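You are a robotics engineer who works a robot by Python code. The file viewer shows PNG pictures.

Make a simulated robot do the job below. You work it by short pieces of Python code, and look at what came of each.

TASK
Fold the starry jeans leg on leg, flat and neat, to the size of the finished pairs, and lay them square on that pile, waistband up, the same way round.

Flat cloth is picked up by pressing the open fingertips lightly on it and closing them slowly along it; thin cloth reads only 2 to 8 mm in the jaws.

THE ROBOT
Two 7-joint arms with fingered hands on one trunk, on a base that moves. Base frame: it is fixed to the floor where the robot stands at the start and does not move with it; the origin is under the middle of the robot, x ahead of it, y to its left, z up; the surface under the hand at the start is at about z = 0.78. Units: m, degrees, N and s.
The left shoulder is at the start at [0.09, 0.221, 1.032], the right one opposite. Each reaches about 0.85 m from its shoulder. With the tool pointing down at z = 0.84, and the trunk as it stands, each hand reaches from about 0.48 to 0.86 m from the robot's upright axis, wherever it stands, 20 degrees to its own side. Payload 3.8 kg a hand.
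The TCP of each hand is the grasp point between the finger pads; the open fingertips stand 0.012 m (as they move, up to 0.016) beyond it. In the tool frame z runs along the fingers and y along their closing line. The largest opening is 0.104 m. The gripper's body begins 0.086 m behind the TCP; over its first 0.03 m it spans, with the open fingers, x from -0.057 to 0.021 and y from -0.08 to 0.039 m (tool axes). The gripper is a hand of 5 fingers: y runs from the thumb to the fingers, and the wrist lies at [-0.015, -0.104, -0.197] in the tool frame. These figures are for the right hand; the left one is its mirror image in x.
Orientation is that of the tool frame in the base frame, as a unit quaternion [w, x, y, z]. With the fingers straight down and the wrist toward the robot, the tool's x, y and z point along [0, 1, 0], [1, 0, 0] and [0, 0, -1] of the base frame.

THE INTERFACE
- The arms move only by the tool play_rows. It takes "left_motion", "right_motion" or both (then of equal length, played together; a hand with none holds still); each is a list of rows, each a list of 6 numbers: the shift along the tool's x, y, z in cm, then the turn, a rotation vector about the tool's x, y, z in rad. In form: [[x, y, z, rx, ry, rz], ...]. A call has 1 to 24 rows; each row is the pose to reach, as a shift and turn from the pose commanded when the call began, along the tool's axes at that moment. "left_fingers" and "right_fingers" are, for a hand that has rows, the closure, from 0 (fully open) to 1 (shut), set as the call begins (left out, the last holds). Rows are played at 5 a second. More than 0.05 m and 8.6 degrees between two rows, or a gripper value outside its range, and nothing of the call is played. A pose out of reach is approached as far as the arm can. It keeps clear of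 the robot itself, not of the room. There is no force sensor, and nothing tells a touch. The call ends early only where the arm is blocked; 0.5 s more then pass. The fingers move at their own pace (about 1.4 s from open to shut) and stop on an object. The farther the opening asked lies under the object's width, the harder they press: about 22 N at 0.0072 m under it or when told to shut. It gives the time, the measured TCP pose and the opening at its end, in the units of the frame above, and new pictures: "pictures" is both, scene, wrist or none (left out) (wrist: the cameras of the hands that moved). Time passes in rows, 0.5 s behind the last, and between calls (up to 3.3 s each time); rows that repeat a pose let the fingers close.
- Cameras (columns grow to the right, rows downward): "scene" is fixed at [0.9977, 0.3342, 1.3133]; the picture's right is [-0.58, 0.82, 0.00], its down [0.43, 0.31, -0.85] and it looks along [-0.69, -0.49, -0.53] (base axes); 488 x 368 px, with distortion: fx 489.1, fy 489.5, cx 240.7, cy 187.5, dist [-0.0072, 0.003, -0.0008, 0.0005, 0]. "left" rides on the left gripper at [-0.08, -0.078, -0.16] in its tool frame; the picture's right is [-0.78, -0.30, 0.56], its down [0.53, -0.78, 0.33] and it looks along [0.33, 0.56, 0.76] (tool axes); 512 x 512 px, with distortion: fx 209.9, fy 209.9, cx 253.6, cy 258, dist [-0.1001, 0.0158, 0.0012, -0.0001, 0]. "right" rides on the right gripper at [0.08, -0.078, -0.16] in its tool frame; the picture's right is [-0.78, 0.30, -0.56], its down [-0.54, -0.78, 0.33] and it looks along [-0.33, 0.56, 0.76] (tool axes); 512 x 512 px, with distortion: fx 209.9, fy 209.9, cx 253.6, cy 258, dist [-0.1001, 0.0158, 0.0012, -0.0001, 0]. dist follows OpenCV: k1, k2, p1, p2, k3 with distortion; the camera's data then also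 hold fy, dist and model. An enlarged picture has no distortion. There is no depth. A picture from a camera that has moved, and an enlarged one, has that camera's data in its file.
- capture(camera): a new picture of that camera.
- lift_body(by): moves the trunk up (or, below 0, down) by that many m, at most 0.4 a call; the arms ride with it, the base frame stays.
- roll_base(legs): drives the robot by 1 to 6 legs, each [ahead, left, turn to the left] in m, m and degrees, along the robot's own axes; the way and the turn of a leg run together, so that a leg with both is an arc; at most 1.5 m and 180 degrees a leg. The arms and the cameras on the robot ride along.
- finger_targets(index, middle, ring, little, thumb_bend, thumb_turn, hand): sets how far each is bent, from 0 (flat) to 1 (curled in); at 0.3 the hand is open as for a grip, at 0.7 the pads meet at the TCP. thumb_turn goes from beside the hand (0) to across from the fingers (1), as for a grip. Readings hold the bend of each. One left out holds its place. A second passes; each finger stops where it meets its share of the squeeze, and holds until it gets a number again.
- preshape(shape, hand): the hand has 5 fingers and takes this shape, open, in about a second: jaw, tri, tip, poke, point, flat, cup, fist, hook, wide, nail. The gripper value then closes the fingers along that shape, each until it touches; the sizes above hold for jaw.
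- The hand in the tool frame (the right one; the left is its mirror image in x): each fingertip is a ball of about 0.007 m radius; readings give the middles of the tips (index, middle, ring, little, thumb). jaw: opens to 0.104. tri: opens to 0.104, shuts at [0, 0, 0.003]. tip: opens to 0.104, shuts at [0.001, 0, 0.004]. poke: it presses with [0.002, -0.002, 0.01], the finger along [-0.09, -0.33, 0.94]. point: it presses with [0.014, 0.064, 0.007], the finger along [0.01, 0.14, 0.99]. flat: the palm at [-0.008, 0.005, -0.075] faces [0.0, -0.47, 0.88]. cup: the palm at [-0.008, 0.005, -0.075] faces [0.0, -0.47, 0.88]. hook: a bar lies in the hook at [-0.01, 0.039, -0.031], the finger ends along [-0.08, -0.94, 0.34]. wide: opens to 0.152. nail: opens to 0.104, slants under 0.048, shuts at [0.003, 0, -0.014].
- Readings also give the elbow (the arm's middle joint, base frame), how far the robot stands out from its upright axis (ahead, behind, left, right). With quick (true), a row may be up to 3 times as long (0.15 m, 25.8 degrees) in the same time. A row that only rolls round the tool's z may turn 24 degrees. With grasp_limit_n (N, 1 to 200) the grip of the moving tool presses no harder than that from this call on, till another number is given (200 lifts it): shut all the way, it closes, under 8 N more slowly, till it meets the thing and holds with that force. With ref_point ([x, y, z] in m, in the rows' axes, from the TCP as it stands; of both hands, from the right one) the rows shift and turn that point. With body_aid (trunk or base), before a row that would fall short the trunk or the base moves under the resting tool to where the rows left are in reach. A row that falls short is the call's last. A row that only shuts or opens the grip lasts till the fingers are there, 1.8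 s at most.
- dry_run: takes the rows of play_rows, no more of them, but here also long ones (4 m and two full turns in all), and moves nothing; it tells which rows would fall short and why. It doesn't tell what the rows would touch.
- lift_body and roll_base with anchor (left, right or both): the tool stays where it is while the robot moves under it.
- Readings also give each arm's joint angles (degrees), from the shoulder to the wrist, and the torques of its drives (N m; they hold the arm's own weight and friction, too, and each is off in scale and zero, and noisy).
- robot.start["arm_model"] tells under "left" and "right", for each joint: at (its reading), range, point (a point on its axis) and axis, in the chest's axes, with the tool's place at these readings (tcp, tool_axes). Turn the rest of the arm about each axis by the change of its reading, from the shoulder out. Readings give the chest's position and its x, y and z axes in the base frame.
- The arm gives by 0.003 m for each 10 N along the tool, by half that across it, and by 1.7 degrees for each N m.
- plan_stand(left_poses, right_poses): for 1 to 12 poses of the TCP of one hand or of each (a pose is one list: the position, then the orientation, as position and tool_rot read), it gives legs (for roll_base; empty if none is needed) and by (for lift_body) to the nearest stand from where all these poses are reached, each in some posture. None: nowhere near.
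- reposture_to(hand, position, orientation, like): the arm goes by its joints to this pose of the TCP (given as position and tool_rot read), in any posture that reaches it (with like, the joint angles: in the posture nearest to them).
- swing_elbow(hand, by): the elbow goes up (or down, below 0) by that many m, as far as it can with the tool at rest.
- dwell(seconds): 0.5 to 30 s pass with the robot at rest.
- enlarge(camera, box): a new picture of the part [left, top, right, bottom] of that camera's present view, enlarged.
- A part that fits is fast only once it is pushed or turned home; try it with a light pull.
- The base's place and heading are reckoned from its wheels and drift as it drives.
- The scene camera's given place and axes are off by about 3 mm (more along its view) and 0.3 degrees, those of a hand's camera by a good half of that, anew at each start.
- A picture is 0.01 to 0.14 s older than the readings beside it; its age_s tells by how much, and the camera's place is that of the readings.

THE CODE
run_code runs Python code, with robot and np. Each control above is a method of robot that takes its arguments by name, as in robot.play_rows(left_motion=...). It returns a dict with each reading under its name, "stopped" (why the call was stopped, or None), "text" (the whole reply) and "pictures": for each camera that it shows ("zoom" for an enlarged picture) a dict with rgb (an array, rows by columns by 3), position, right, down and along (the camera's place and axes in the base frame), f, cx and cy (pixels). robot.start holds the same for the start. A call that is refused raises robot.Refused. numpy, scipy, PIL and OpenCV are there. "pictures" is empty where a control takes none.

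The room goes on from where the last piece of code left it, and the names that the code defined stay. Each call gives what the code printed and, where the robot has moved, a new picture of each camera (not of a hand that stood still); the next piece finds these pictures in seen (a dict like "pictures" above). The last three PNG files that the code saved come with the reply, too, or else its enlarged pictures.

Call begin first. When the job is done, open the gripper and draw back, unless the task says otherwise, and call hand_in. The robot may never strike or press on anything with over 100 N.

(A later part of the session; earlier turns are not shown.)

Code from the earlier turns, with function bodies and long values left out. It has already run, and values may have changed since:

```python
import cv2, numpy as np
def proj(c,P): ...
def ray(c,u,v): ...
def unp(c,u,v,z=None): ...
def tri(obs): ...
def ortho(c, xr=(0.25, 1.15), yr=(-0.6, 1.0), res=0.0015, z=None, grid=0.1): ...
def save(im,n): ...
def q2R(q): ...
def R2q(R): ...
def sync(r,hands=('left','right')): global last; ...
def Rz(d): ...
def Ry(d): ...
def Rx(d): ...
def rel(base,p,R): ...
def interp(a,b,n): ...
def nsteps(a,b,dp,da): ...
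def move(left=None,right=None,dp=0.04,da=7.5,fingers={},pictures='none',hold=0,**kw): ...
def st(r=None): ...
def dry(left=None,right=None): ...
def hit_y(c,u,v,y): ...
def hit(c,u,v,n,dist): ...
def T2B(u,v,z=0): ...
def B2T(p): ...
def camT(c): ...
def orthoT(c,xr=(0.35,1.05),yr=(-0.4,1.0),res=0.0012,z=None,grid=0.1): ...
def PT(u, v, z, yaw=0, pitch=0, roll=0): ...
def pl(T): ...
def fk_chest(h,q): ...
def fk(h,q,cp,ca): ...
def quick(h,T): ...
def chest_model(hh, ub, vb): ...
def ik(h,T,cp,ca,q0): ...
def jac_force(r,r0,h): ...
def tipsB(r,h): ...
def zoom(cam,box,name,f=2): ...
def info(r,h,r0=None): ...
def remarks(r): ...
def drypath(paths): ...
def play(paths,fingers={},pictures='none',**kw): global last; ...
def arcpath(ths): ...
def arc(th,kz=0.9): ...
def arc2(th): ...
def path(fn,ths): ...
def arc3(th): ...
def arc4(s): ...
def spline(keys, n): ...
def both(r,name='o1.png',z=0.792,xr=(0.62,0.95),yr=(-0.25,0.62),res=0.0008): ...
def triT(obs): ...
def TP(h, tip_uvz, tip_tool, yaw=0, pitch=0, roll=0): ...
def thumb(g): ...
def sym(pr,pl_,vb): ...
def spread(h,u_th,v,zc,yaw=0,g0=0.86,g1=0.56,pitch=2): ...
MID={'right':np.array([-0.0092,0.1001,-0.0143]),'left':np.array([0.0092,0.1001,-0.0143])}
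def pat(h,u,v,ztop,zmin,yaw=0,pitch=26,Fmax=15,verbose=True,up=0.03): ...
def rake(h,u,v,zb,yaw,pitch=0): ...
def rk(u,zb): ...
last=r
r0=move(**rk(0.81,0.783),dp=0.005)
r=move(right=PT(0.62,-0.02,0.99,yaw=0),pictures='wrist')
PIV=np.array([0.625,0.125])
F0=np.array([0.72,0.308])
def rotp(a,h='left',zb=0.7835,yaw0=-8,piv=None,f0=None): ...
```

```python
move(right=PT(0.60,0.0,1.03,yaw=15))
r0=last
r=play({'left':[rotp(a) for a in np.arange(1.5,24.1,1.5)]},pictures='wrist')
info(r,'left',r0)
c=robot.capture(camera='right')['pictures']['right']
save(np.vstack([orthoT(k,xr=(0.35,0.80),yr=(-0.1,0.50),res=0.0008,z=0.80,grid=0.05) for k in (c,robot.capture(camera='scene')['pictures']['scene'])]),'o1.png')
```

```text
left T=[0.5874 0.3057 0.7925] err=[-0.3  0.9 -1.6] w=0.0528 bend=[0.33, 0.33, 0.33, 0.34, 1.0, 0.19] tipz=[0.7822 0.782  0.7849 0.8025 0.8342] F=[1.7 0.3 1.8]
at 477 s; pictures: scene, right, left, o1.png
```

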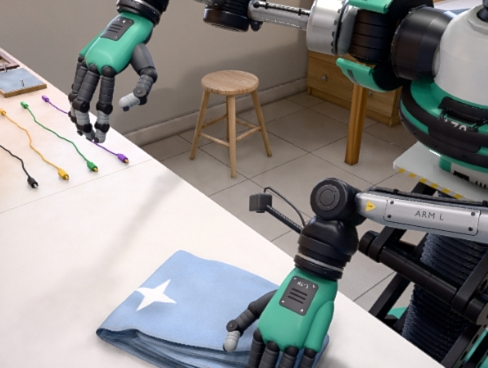

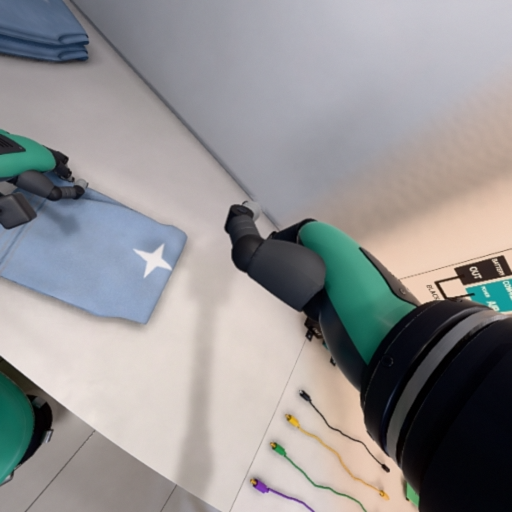

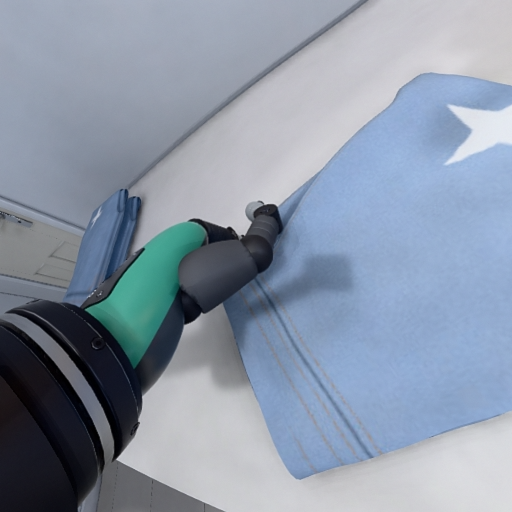

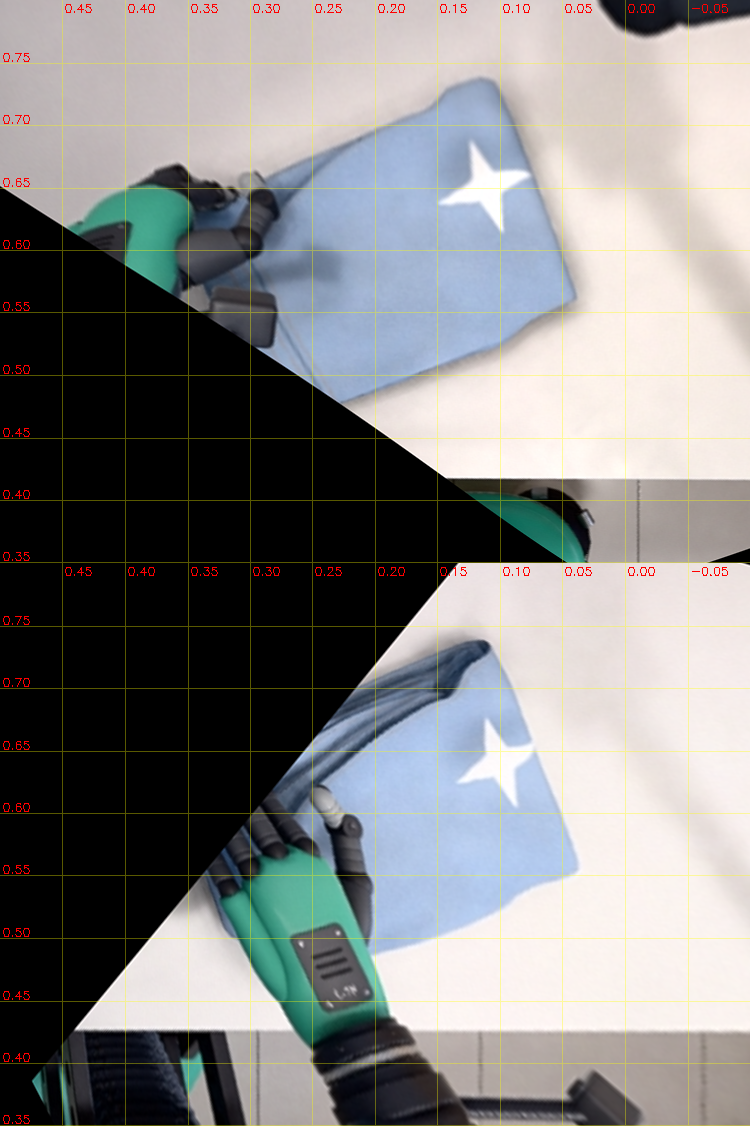

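```python
move(right=PT(0.58,-0.13,1.05,yaw=15))
r0=last
r=play({'left':[rotp(a) for a in np.arange(25.5,60.1,1.5)]},pictures='wrist')
info(r,'left',r0); st()
def views(cams,xr=(0.33,0.80),yr=(-0.1,0.45),z=0.80,res=0.0008,name='o1.png'):
    cs=[robot.capture(camera=k)['pictures'][k] for k in cams]
    save(np.hstack([orthoT(k,xr=xr,yr=yr,res=res,z=z,grid=0.05) for k in cs]),name); return cs
cs=views(['right','scene'])
```

```text
left T=[0.4873 0.2503 0.793 ] err=[-1.9  1.8 -1.1] w=0.0534 bend=[0.33, 0.33, 0.33, 0.34, 0.99, 0.19] tipz=[0.7825 0.7821 0.7849 0.8024 0.8357] F=[1.7 0.3 1.2]
left [0.536  0.1133 0.793 ] err mm [-1.3  2.2 -1.1] deg [-0.2 -0.1 -0.2] w 0.0534 q [99.3, 8.6, -101.2, 100.0, 62.5, -109.2, 142.6] elb [0.5122, 0.3768, 1.0559]
right [ 0.5259 -0.2789  1.0498] err mm [ 0.5 -0.9 -0.2] deg [-0.  -0.3  0.2] w 0.0535 q [108.9, 76.6, -69.5, 93.5, 91.7, -79.0, 2.5] elb [0.1271, -0.2764, 1.1028]
base [0.095, 0.2468, -15.6] chest [0.1307, 0.2393, 1.0878] [-0.165, 0.292] t 484.0
at 484 s; pictures: scene, right, left, o1.png
```

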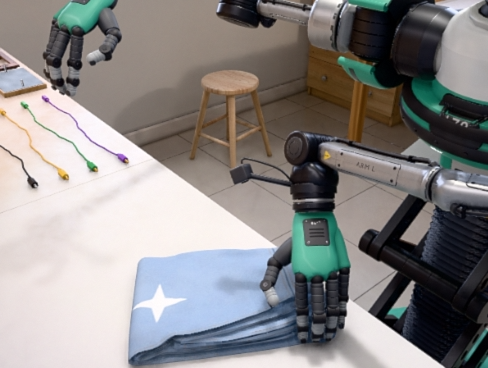

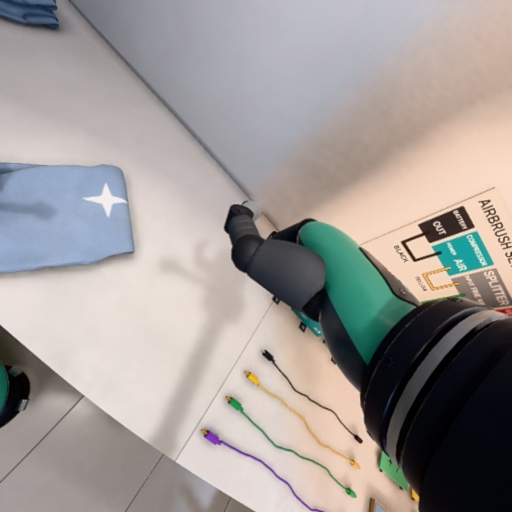

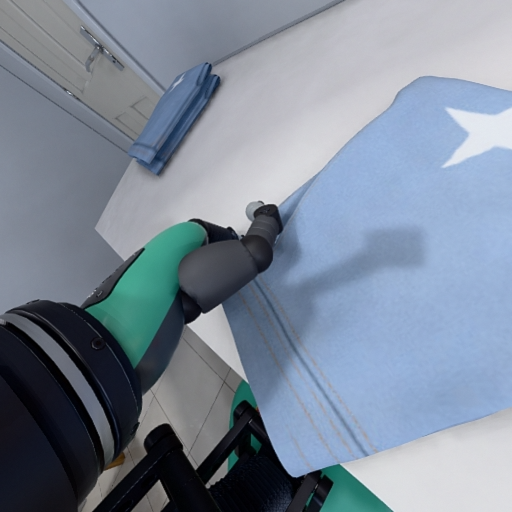

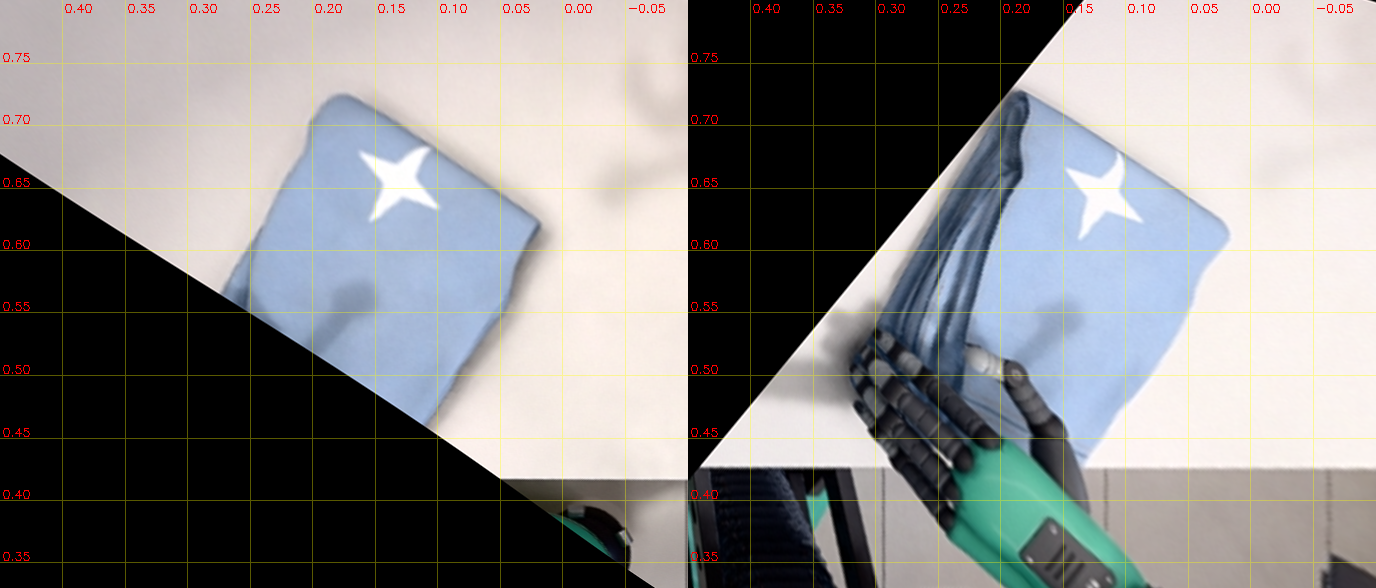

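```python
drypath({'left':[rotp(a) for a in np.arange(61.5,92,1.5)]})
r0=last
r=play({'left':[rotp(a) for a in np.arange(61.5,76.6,1.5)]},pictures='wrist')
info(r,'left',r0); st()
```

```text
['every row is in reach']
left T=[0.458  0.2045 0.793 ] err=[-1.7 -0.4 -1.1] w=0.0527 bend=[0.33, 0.33, 0.33, 0.34, 0.97, 0.19] tipz=[0.7828 0.7828 0.7854 0.803  0.8354] F=[ 0.7 -1.3  0.7]
left [0.4957 0.0768 0.793 ] err mm [-1.7  0.1 -1.1] deg [ 0.3 -0.1  0. ] w 0.0527 q [97.4, -3.8, -99.5, 87.8, 72.2, -116.0, 159.1] elb [0.4909, 0.3167, 1.0444]
right [ 0.5257 -0.279   1.0502] err mm [ 0.3 -1.   0.2] deg [-0.  -0.3  0.2] w 0.0538 q [109.1, 76.6, -69.3, 93.5, 91.7, -79.2, 2.5] elb [0.1215, -0.2792, 1.1003]
base [0.095, 0.2468, -15.6] chest [0.1313, 0.2373, 1.0861] [-0.165, 0.292] t 487.3
at 487 s; pictures: scene, left
```

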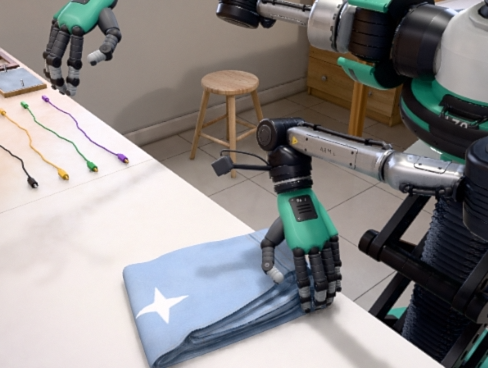

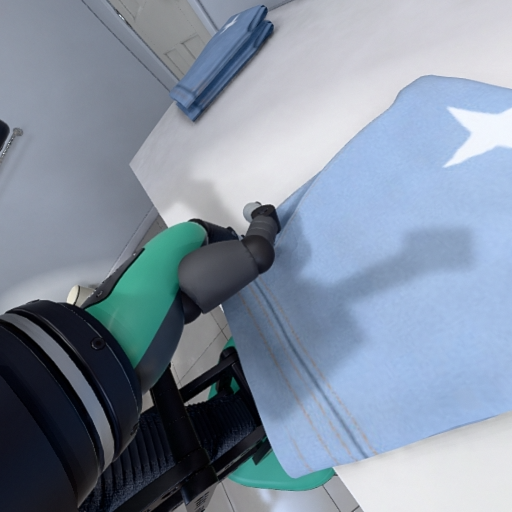

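```python
P=[rotp(a,yaw0=68-a) for a in np.arange(78,90.1,1.5)]
drypath({'left':P})
r=play({'left':P},pictures='wrist')
info(r,'left',r0)
p=B2T(tipsB(r,'left')[1]); print(p)
move(left=rake('left',p[0],p[1]+0.015,0.786,68),dp=0.005)
move(left=rake('left',p[0],p[1]+0.03,0.89,60),dp=0.02)
move(left=PT(0.50,0.28,1.0,yaw=0))
r=move(right=PT(0.52,-0.08,1.0,yaw=0))
cs=views(['left','right'],xr=(0.33,0.78),yr=(-0.08,0.35),res=0.0006)
```

```text
['every row is in reach']
left T=[0.4312 0.1653 0.7942] err=[-0.8  0.5  0.1] w=0.0521 bend=[0.33, 0.33, 0.33, 0.34, 0.98, 0.19] tipz=[0.7841 0.7842 0.7867 0.8043 0.8367] F=[ 0.7 -0.5  2. ]
[0.44162402 0.22121528 0.79115091]
at 496 s; pictures: scene, right, left, o1.png
```

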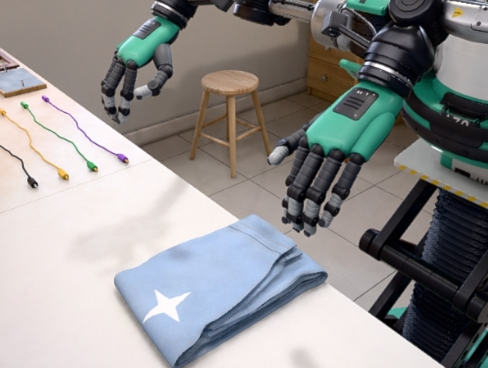

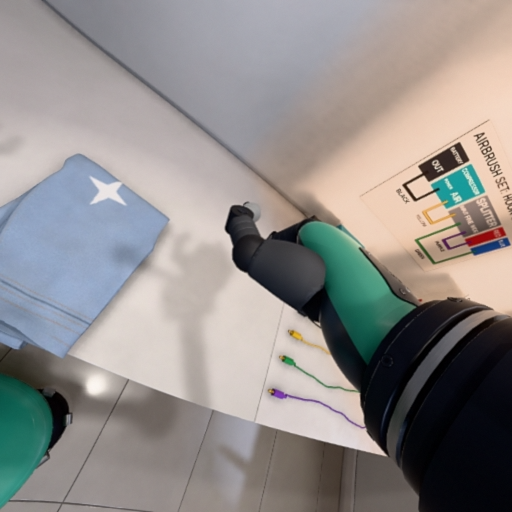

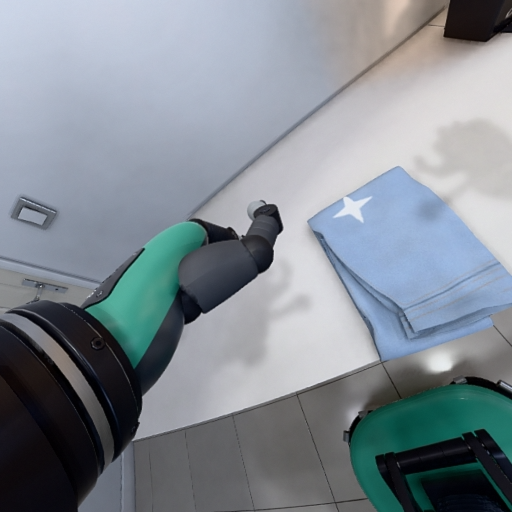

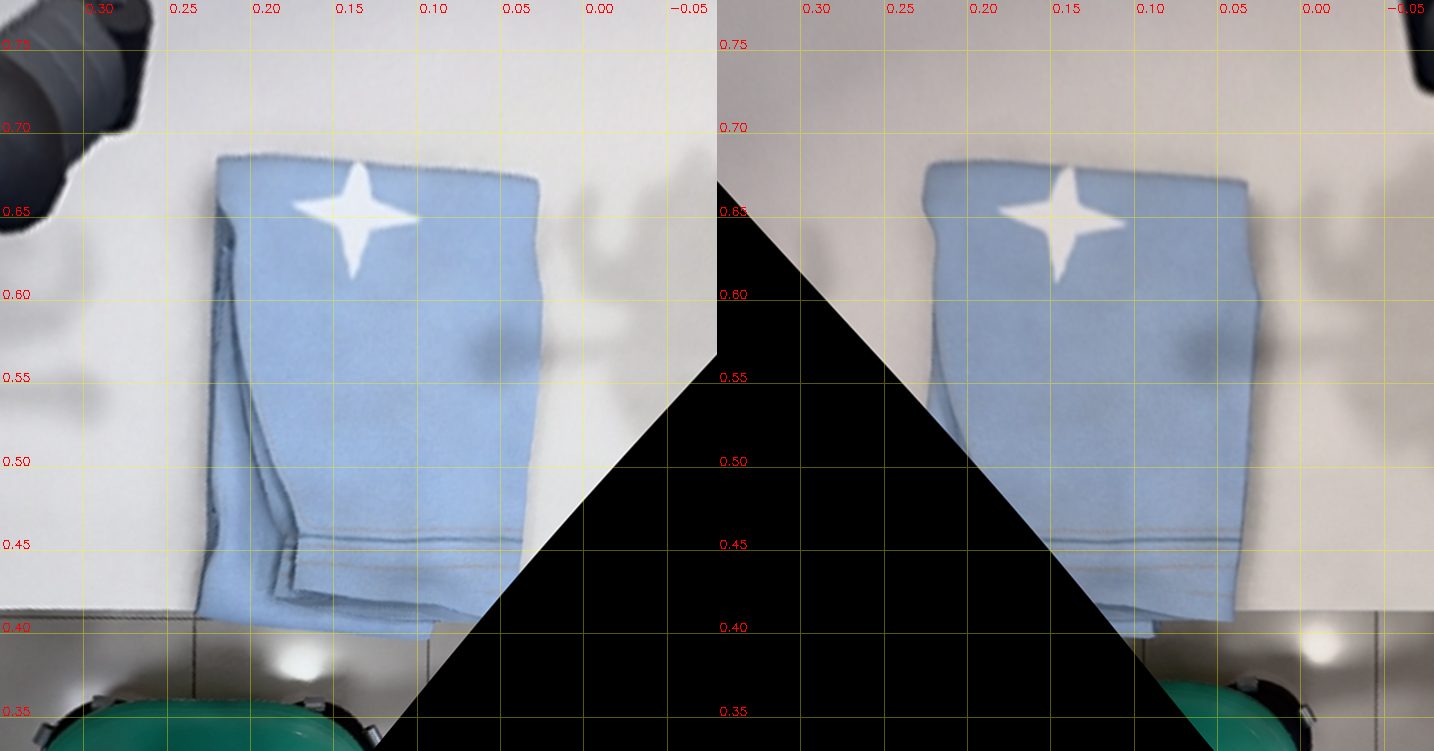

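```python
z1=zoom('scene',(100,200,340,368),'z1.png')
z2=zoom('left',(290,150,512,372),'z2.png')
z3=zoom('right',(0,140,230,370),'z3.png')
```

```text
at 496 s; pictures: z1.png, z2.png, z3.png
```

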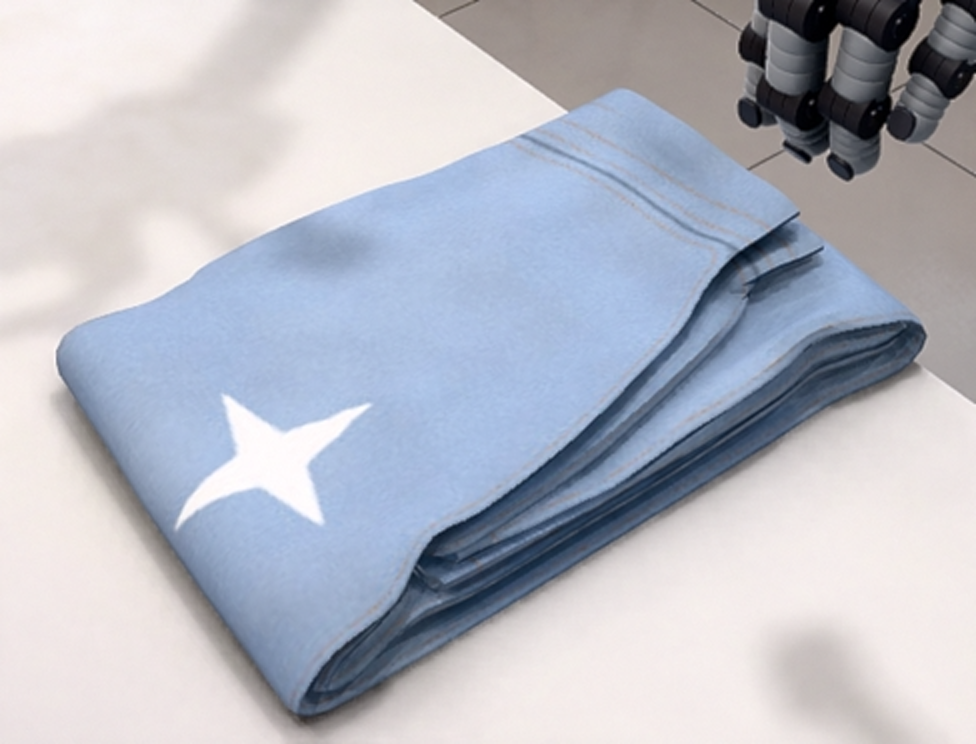

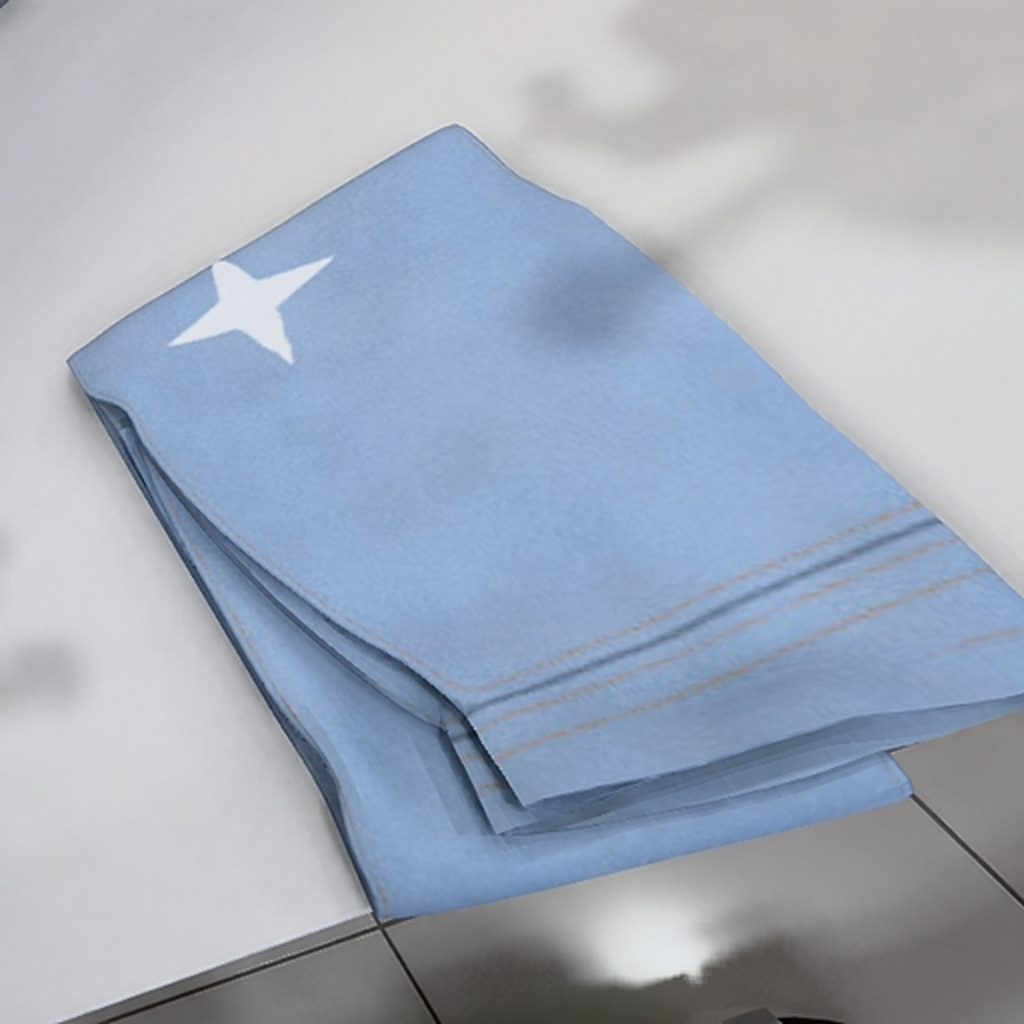

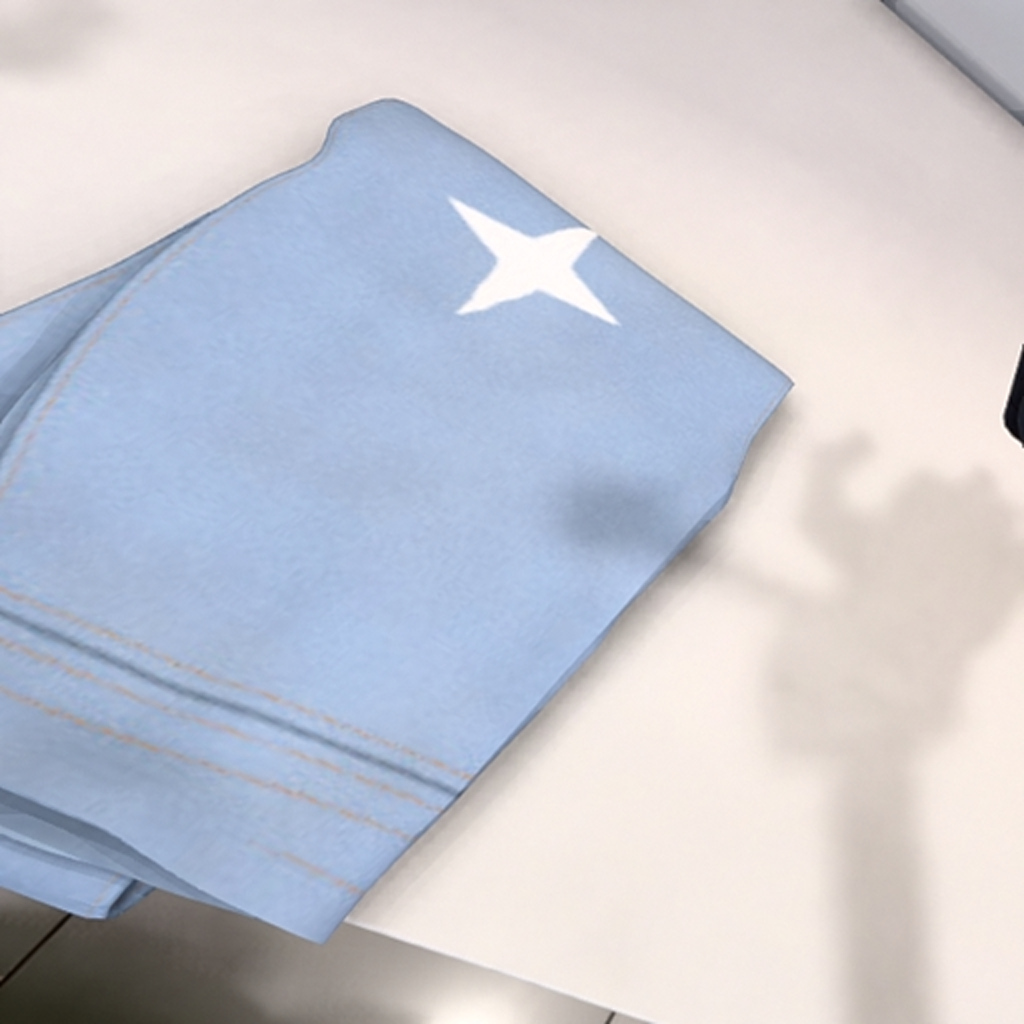

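```python
move(left=PT(0.55,0.46,1.0,yaw=0))
r=robot.preshape(shape='flat',hand='right'); print(remarks(r))
move(right=TP('right',(0.695,0.18,0.90),MID['right'],yaw=0,pitch=26))
pat('right',0.695,0.185,0.83,0.784,yaw=0,Fmax=14)
pat('right',0.665,0.185,0.83,0.784,yaw=0,Fmax=14)
pat('right',0.69,0.085,0.83,0.784,yaw=0,Fmax=14)
move(right=PT(0.52,-0.08,1.0,yaw=0))
z1=zoom('scene',(100,200,340,368),'z1.png')
```

```text
[]
pat 0.695 0.185 z 0.784 F [-2.1 -1.3  4.8] tips [0.793 0.794 0.793 0.794 0.795] [0.0, 0.0, 0.0, 0.0, 0.32, 0.0]
pat 0.665 0.185 z 0.784 F [ 2.3 -0.1  3.2] tips [0.793 0.792 0.793 0.794 0.795] [0.0, 0.0, 0.0, 0.01, 0.7, 0.0]
pat 0.69 0.085 z 0.784 F [4.5 2.7 2. ] tips [0.795 0.798 0.797 0.796 0.797] [0.01, 0.0, 0.0, 0.0, 0.32, 0.0]
at 529 s; pictures: scene, right, left, z1.png
```

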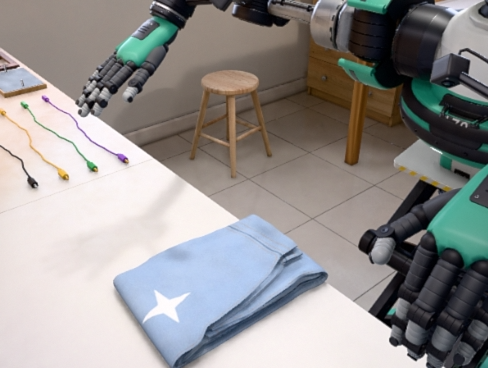

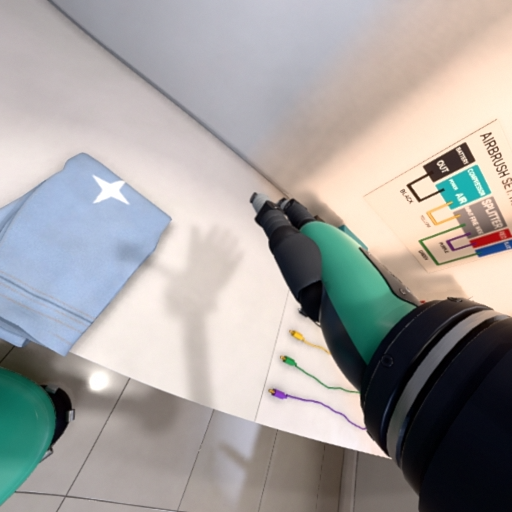

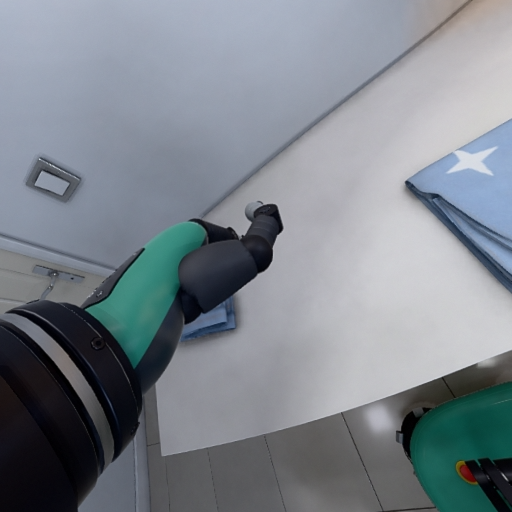

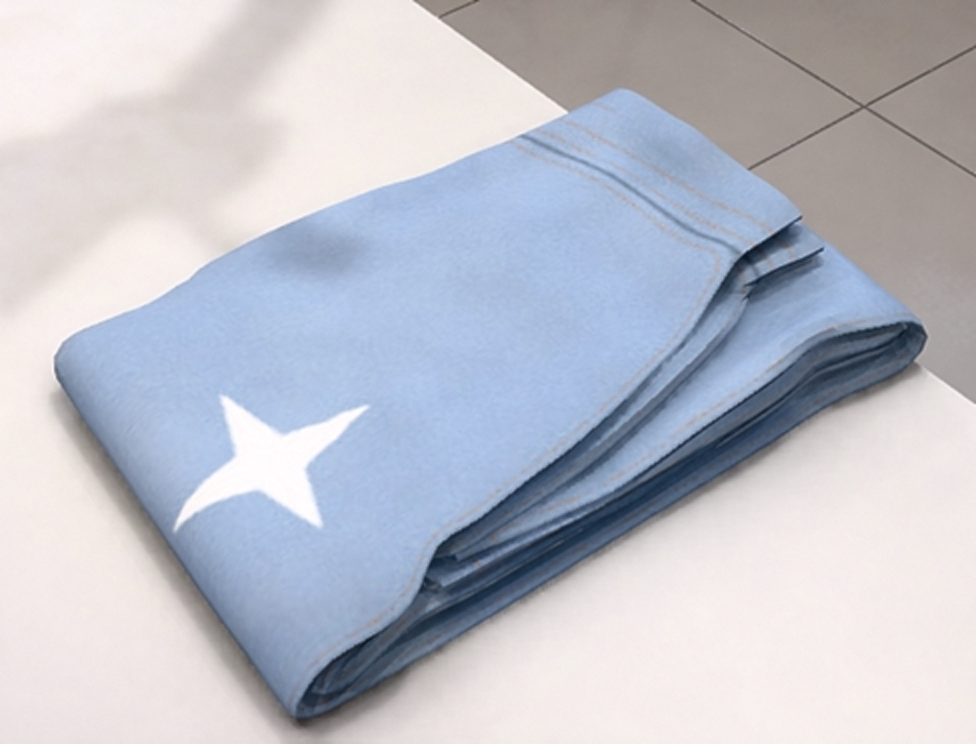

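```python
robot.preshape(shape='jaw',hand='right')
move(right=PT(0.50,-0.16,1.0,yaw=0))
move(left=rake('left',0.715,0.135,0.90,-10))
r0=move(left=rake('left',0.712,0.135,0.784,-10),dp=0.015)
info(r0,'left')
r=move(left=rake('left',0.665,0.136,0.784,-10),dp=0.004,pictures='wrist')
info(r,'left',r0)
cs=views(['left','right'],xr=(0.30,0.75),yr=(-0.08,0.35),res=0.0006)
```

```text
left T=[0.6551 0.1344 0.7933] err=[-0.9  1.1 -1.3] w=0.0527 bend=[0.33, 0.33, 0.33, 0.34, 0.97, 0.19] tipz=[0.7824 0.7816 0.7855 0.8027 0.8353]
left T=[0.6096 0.1345 0.7935] err=[ 0.6  0.2 -1.1] w=0.0528 bend=[0.33, 0.33, 0.33, 0.34, 0.98, 0.19] tipz=[0.7828 0.7818 0.7851 0.8029 0.8337] F=[1.2 1.1 1.5]
at 540 s; pictures: scene, right, left, o1.png
```

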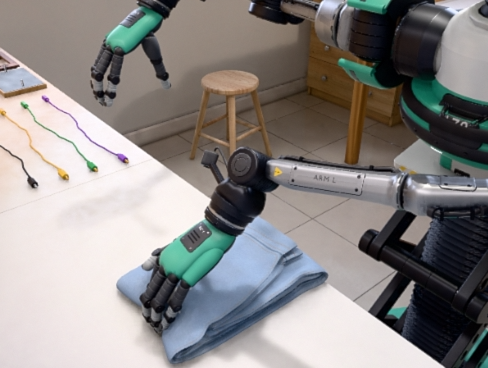

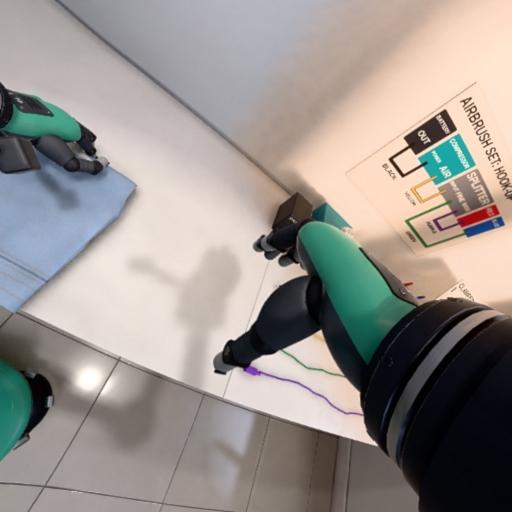

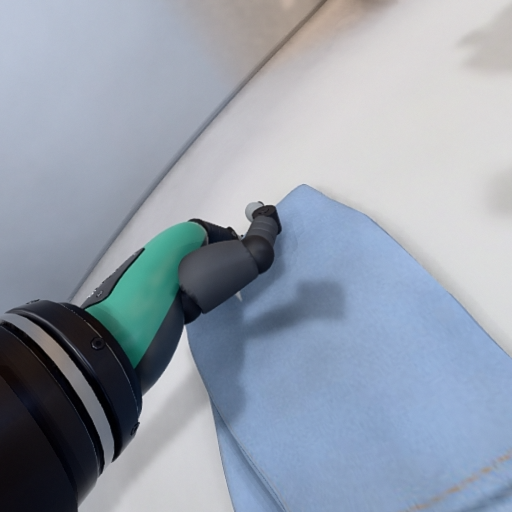

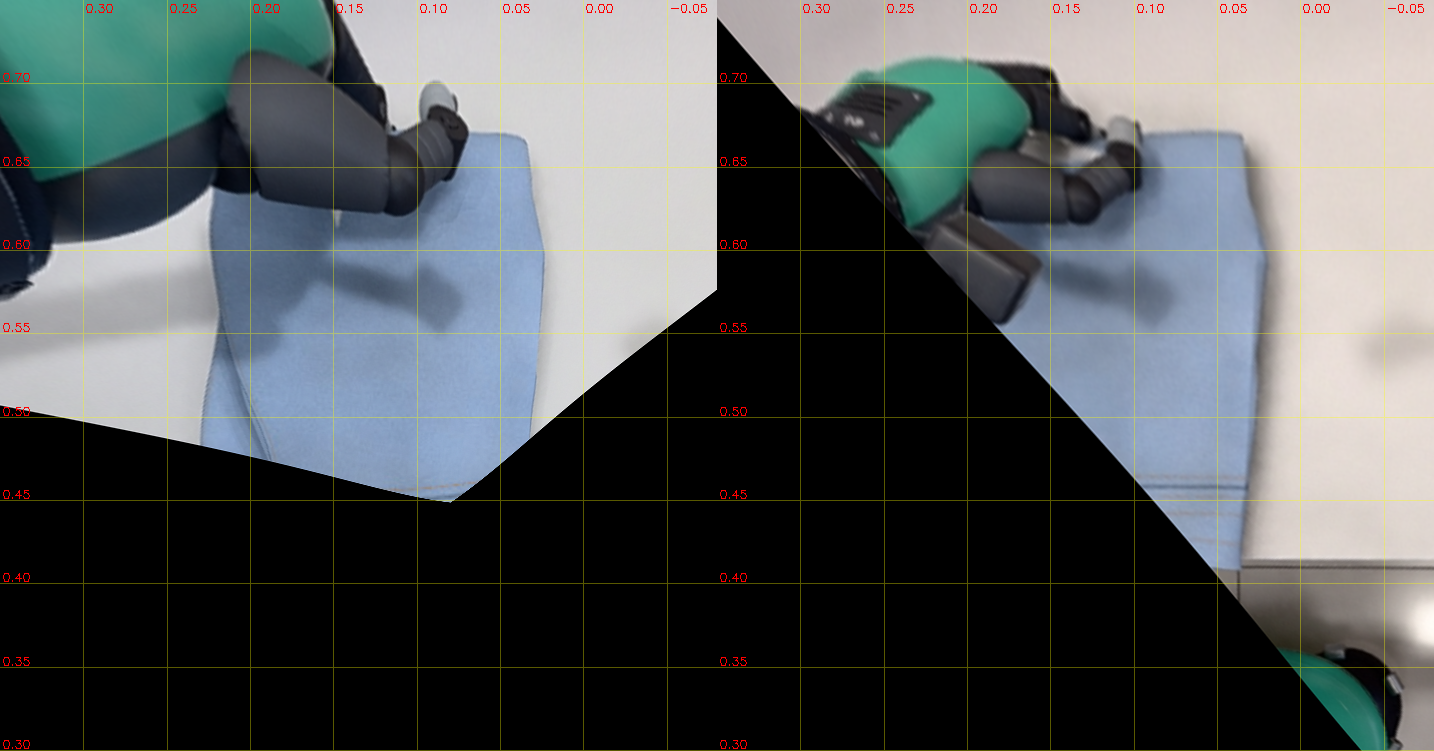

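```python
z1=zoom('scene',(100,200,340,368),'z1.png')
z3=zoom('right',(0,100,170,270),'z3.png')
```

```text
at 540 s; pictures: z1.png, z3.png
```

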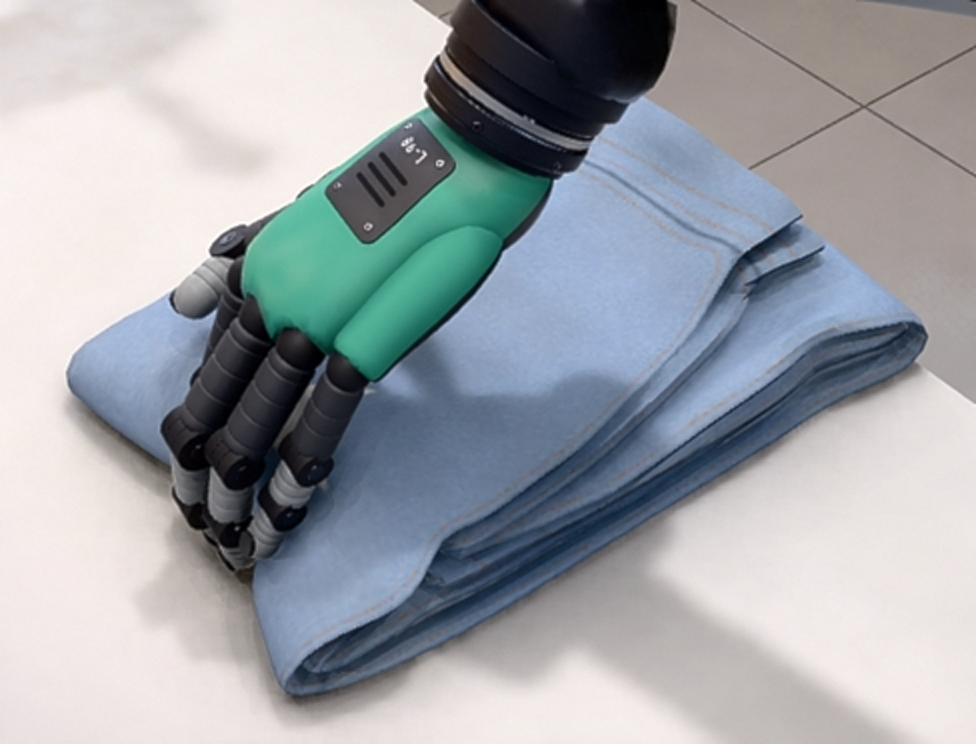

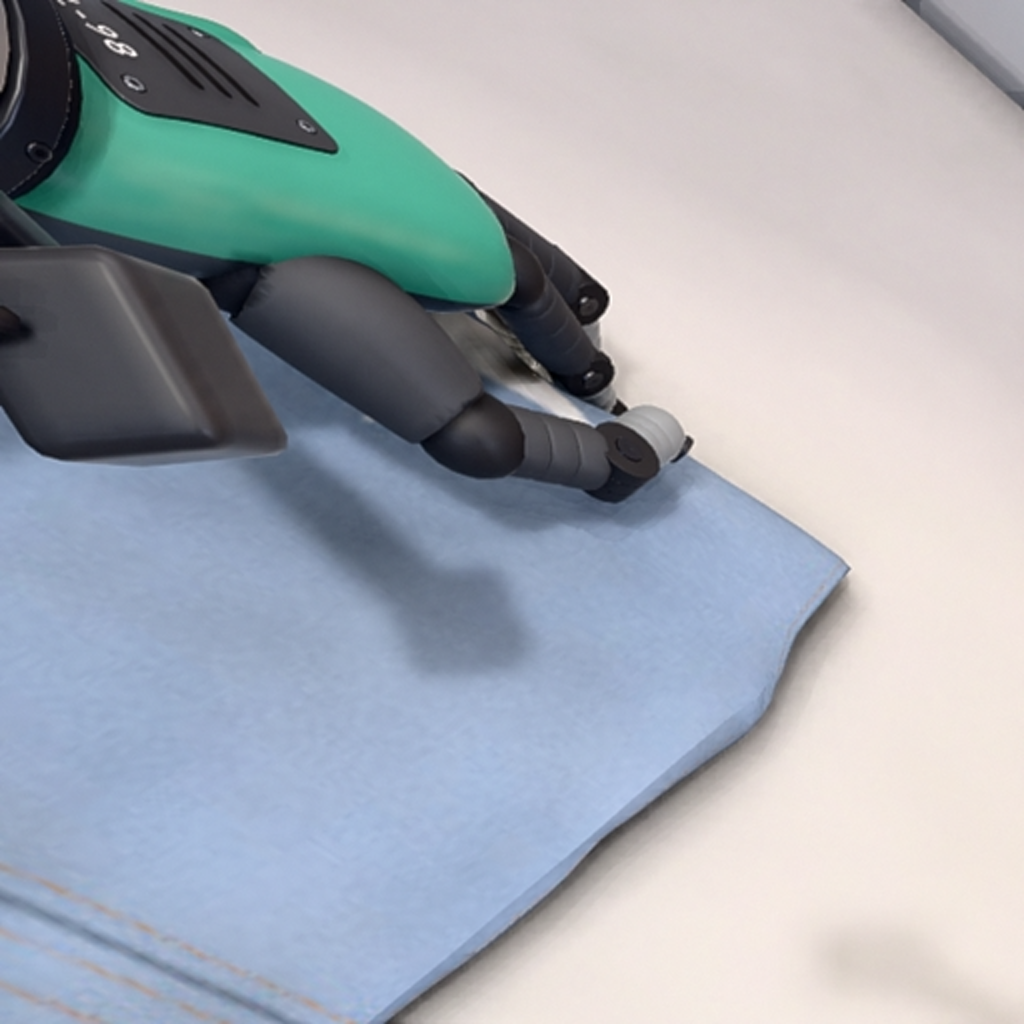

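```python
move(left=rake('left',0.715,0.136,0.7845,-10),dp=0.006)
r=move(left=rake('left',0.72,0.136,0.86,-10),dp=0.02)
for b in (0.26,0.20,0.15):
    r=robot.finger_targets(index=b,middle=b,ring=b,little=b-0.05,hand='left'); print(b,r['left_bend'],np.round(r['left_fingertips'],4).tolist())
z1=zoom('scene',(100,200,340,368),'z1.png')
z3=zoom('right',(0,60,200,260),'z3.png')
```

```text
0.26 [0.27, 0.26, 0.26, 0.21, 0.98, 0.19] [[-0.0056, 0.0624, 0.0008], [0.0106, 0.0654, 0.0038], [0.0282, 0.0653, -0.0018], [0.0462, 0.0633, -0.0244], [-0.0448, 0.0379, -0.0501]]
0.2 [0.22, 0.2, 0.2, 0.14, 0.99, 0.19] [[-0.0072, 0.0695, -0.0023], [0.0113, 0.0752, 0.0003], [0.0291, 0.074, -0.0058], [0.0482, 0.0681, -0.0274], [-0.0471, 0.0389, -0.0491]]
0.15 [0.17, 0.15, 0.15, 0.09, 1.0, 0.19] [[-0.0087, 0.0761, -0.0059], [0.0117, 0.0837, -0.0035], [0.03, 0.0801, -0.0089], [0.0505, 0.0699, -0.0292], [-0.045, 0.0392, -0.0494]]
at 547 s; pictures: scene, left, z1.png, z3.png
```

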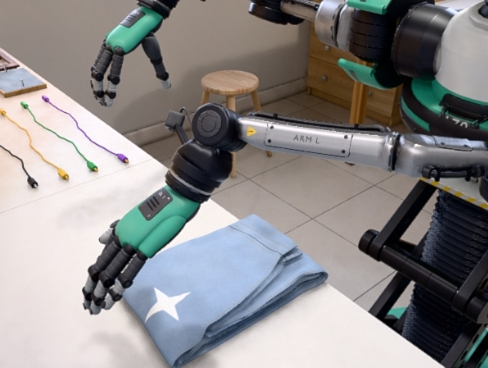

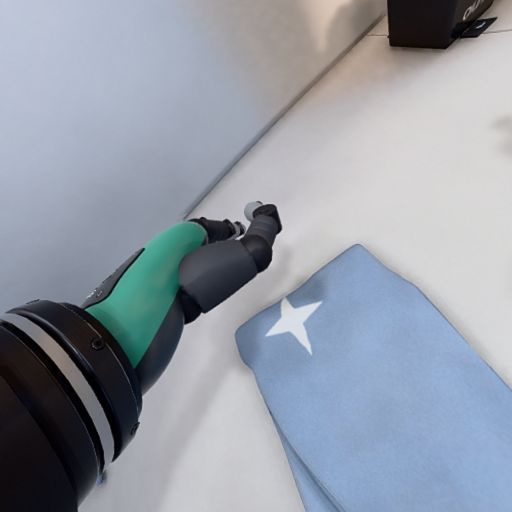

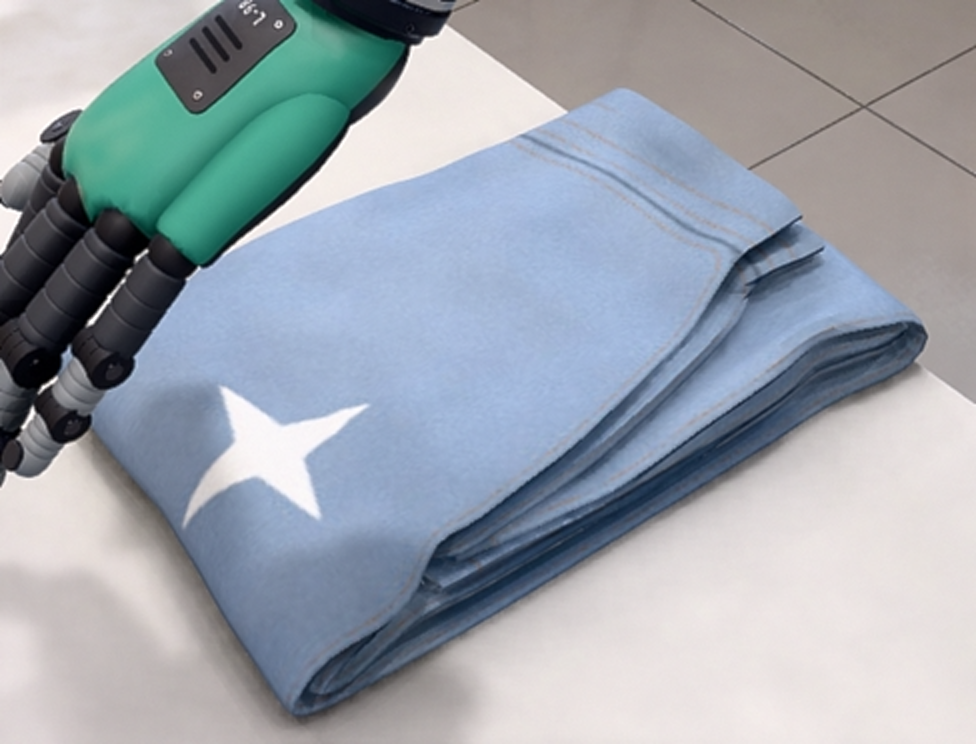

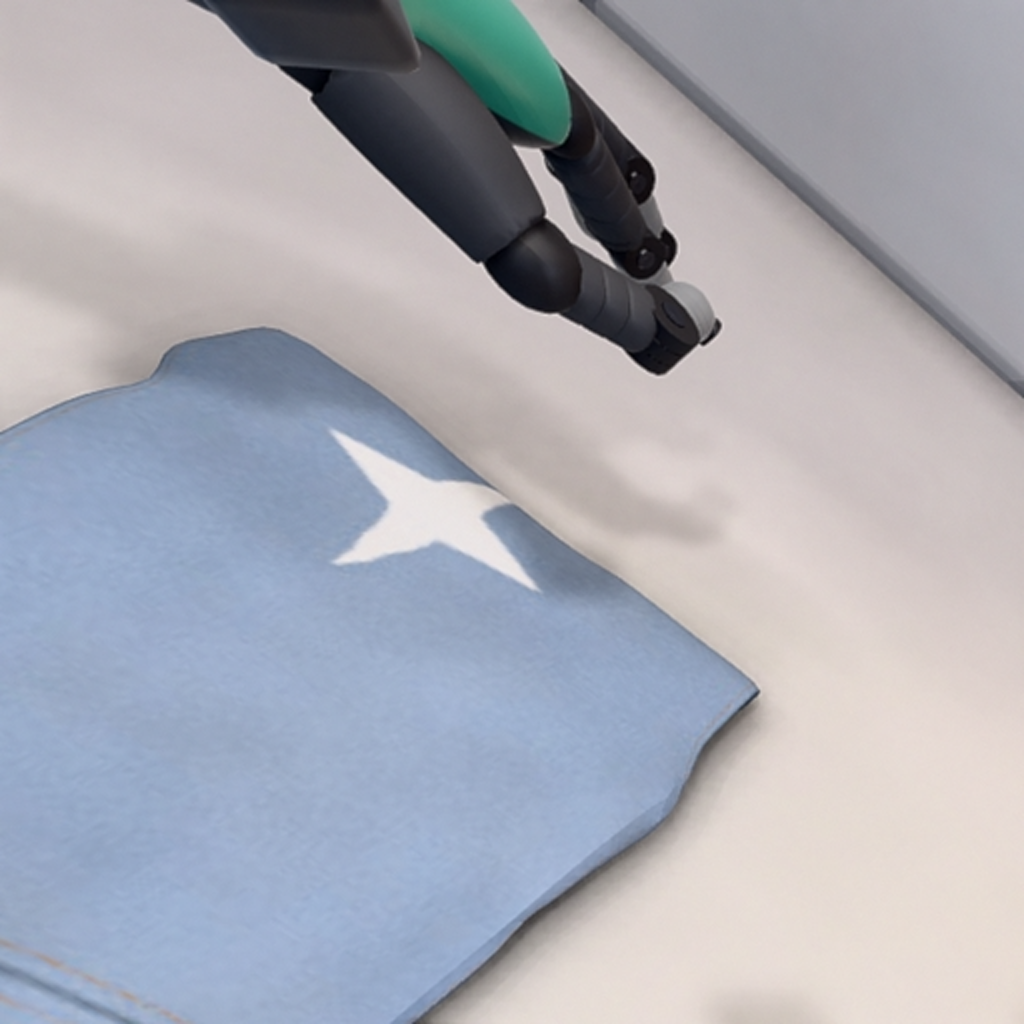

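```python
r=robot.finger_targets(index=0.125,middle=0.175,ring=0.15,little=0.0,hand='left'); print(r['left_bend'],np.round(r['left_fingertips'],4).tolist())
FM2=np.array(r['left_fingertips'][1])
def rake2(u,v,zb,yaw=0,pitch=0): return TP('left',(u,v,zb+0.007),FM2,yaw=yaw,pitch=pitch)
move(left=rake2(0.71,0.132,0.85,-3))
r0=move(left=rake2(0.708,0.132,0.7845,-3),dp=0.012)
info(r0,'left')
r=move(left=rake2(0.668,0.132,0.7845,-3),dp=0.004,pictures='wrist')
info(r,'left',r0)
z1=zoom('scene',(100,200,340,368),'z1.png')
z3=zoom('right',(0,100,170,270),'z3.png')
cs=views(['left','right'],xr=(0.30,0.75),yr=(-0.08,0.35),res=0.0006)
```

```text
[0.11, 0.17, 0.15, 0.0, 1.0, 0.19] [[-0.0095, 0.0844, -0.0117], [0.0111, 0.082, -0.0025], [0.03, 0.0801, -0.0089], [0.0541, 0.0752, -0.0371], [-0.0477, 0.0388, -0.0481]]
left T=[0.6254 0.126  0.7871] err=[-0.2  0.8 -1.9] w=0.0537 bend=[0.11, 0.17, 0.15, 0.0, 0.99, 0.2] tipz=[0.791  0.7825 0.7889 0.8155 0.8277]
left T=[0.5854 0.1257 0.7879] err=[-0.2  0.5 -1.1] w=0.0542 bend=[0.11, 0.17, 0.14, 0.0, 0.99, 0.19] tipz=[0.792  0.7835 0.7899 0.8166 0.8286] F=[0.7 1.2 1.6]
at 553 s; pictures: scene, left, z1.png, z3.png, o1.png
```

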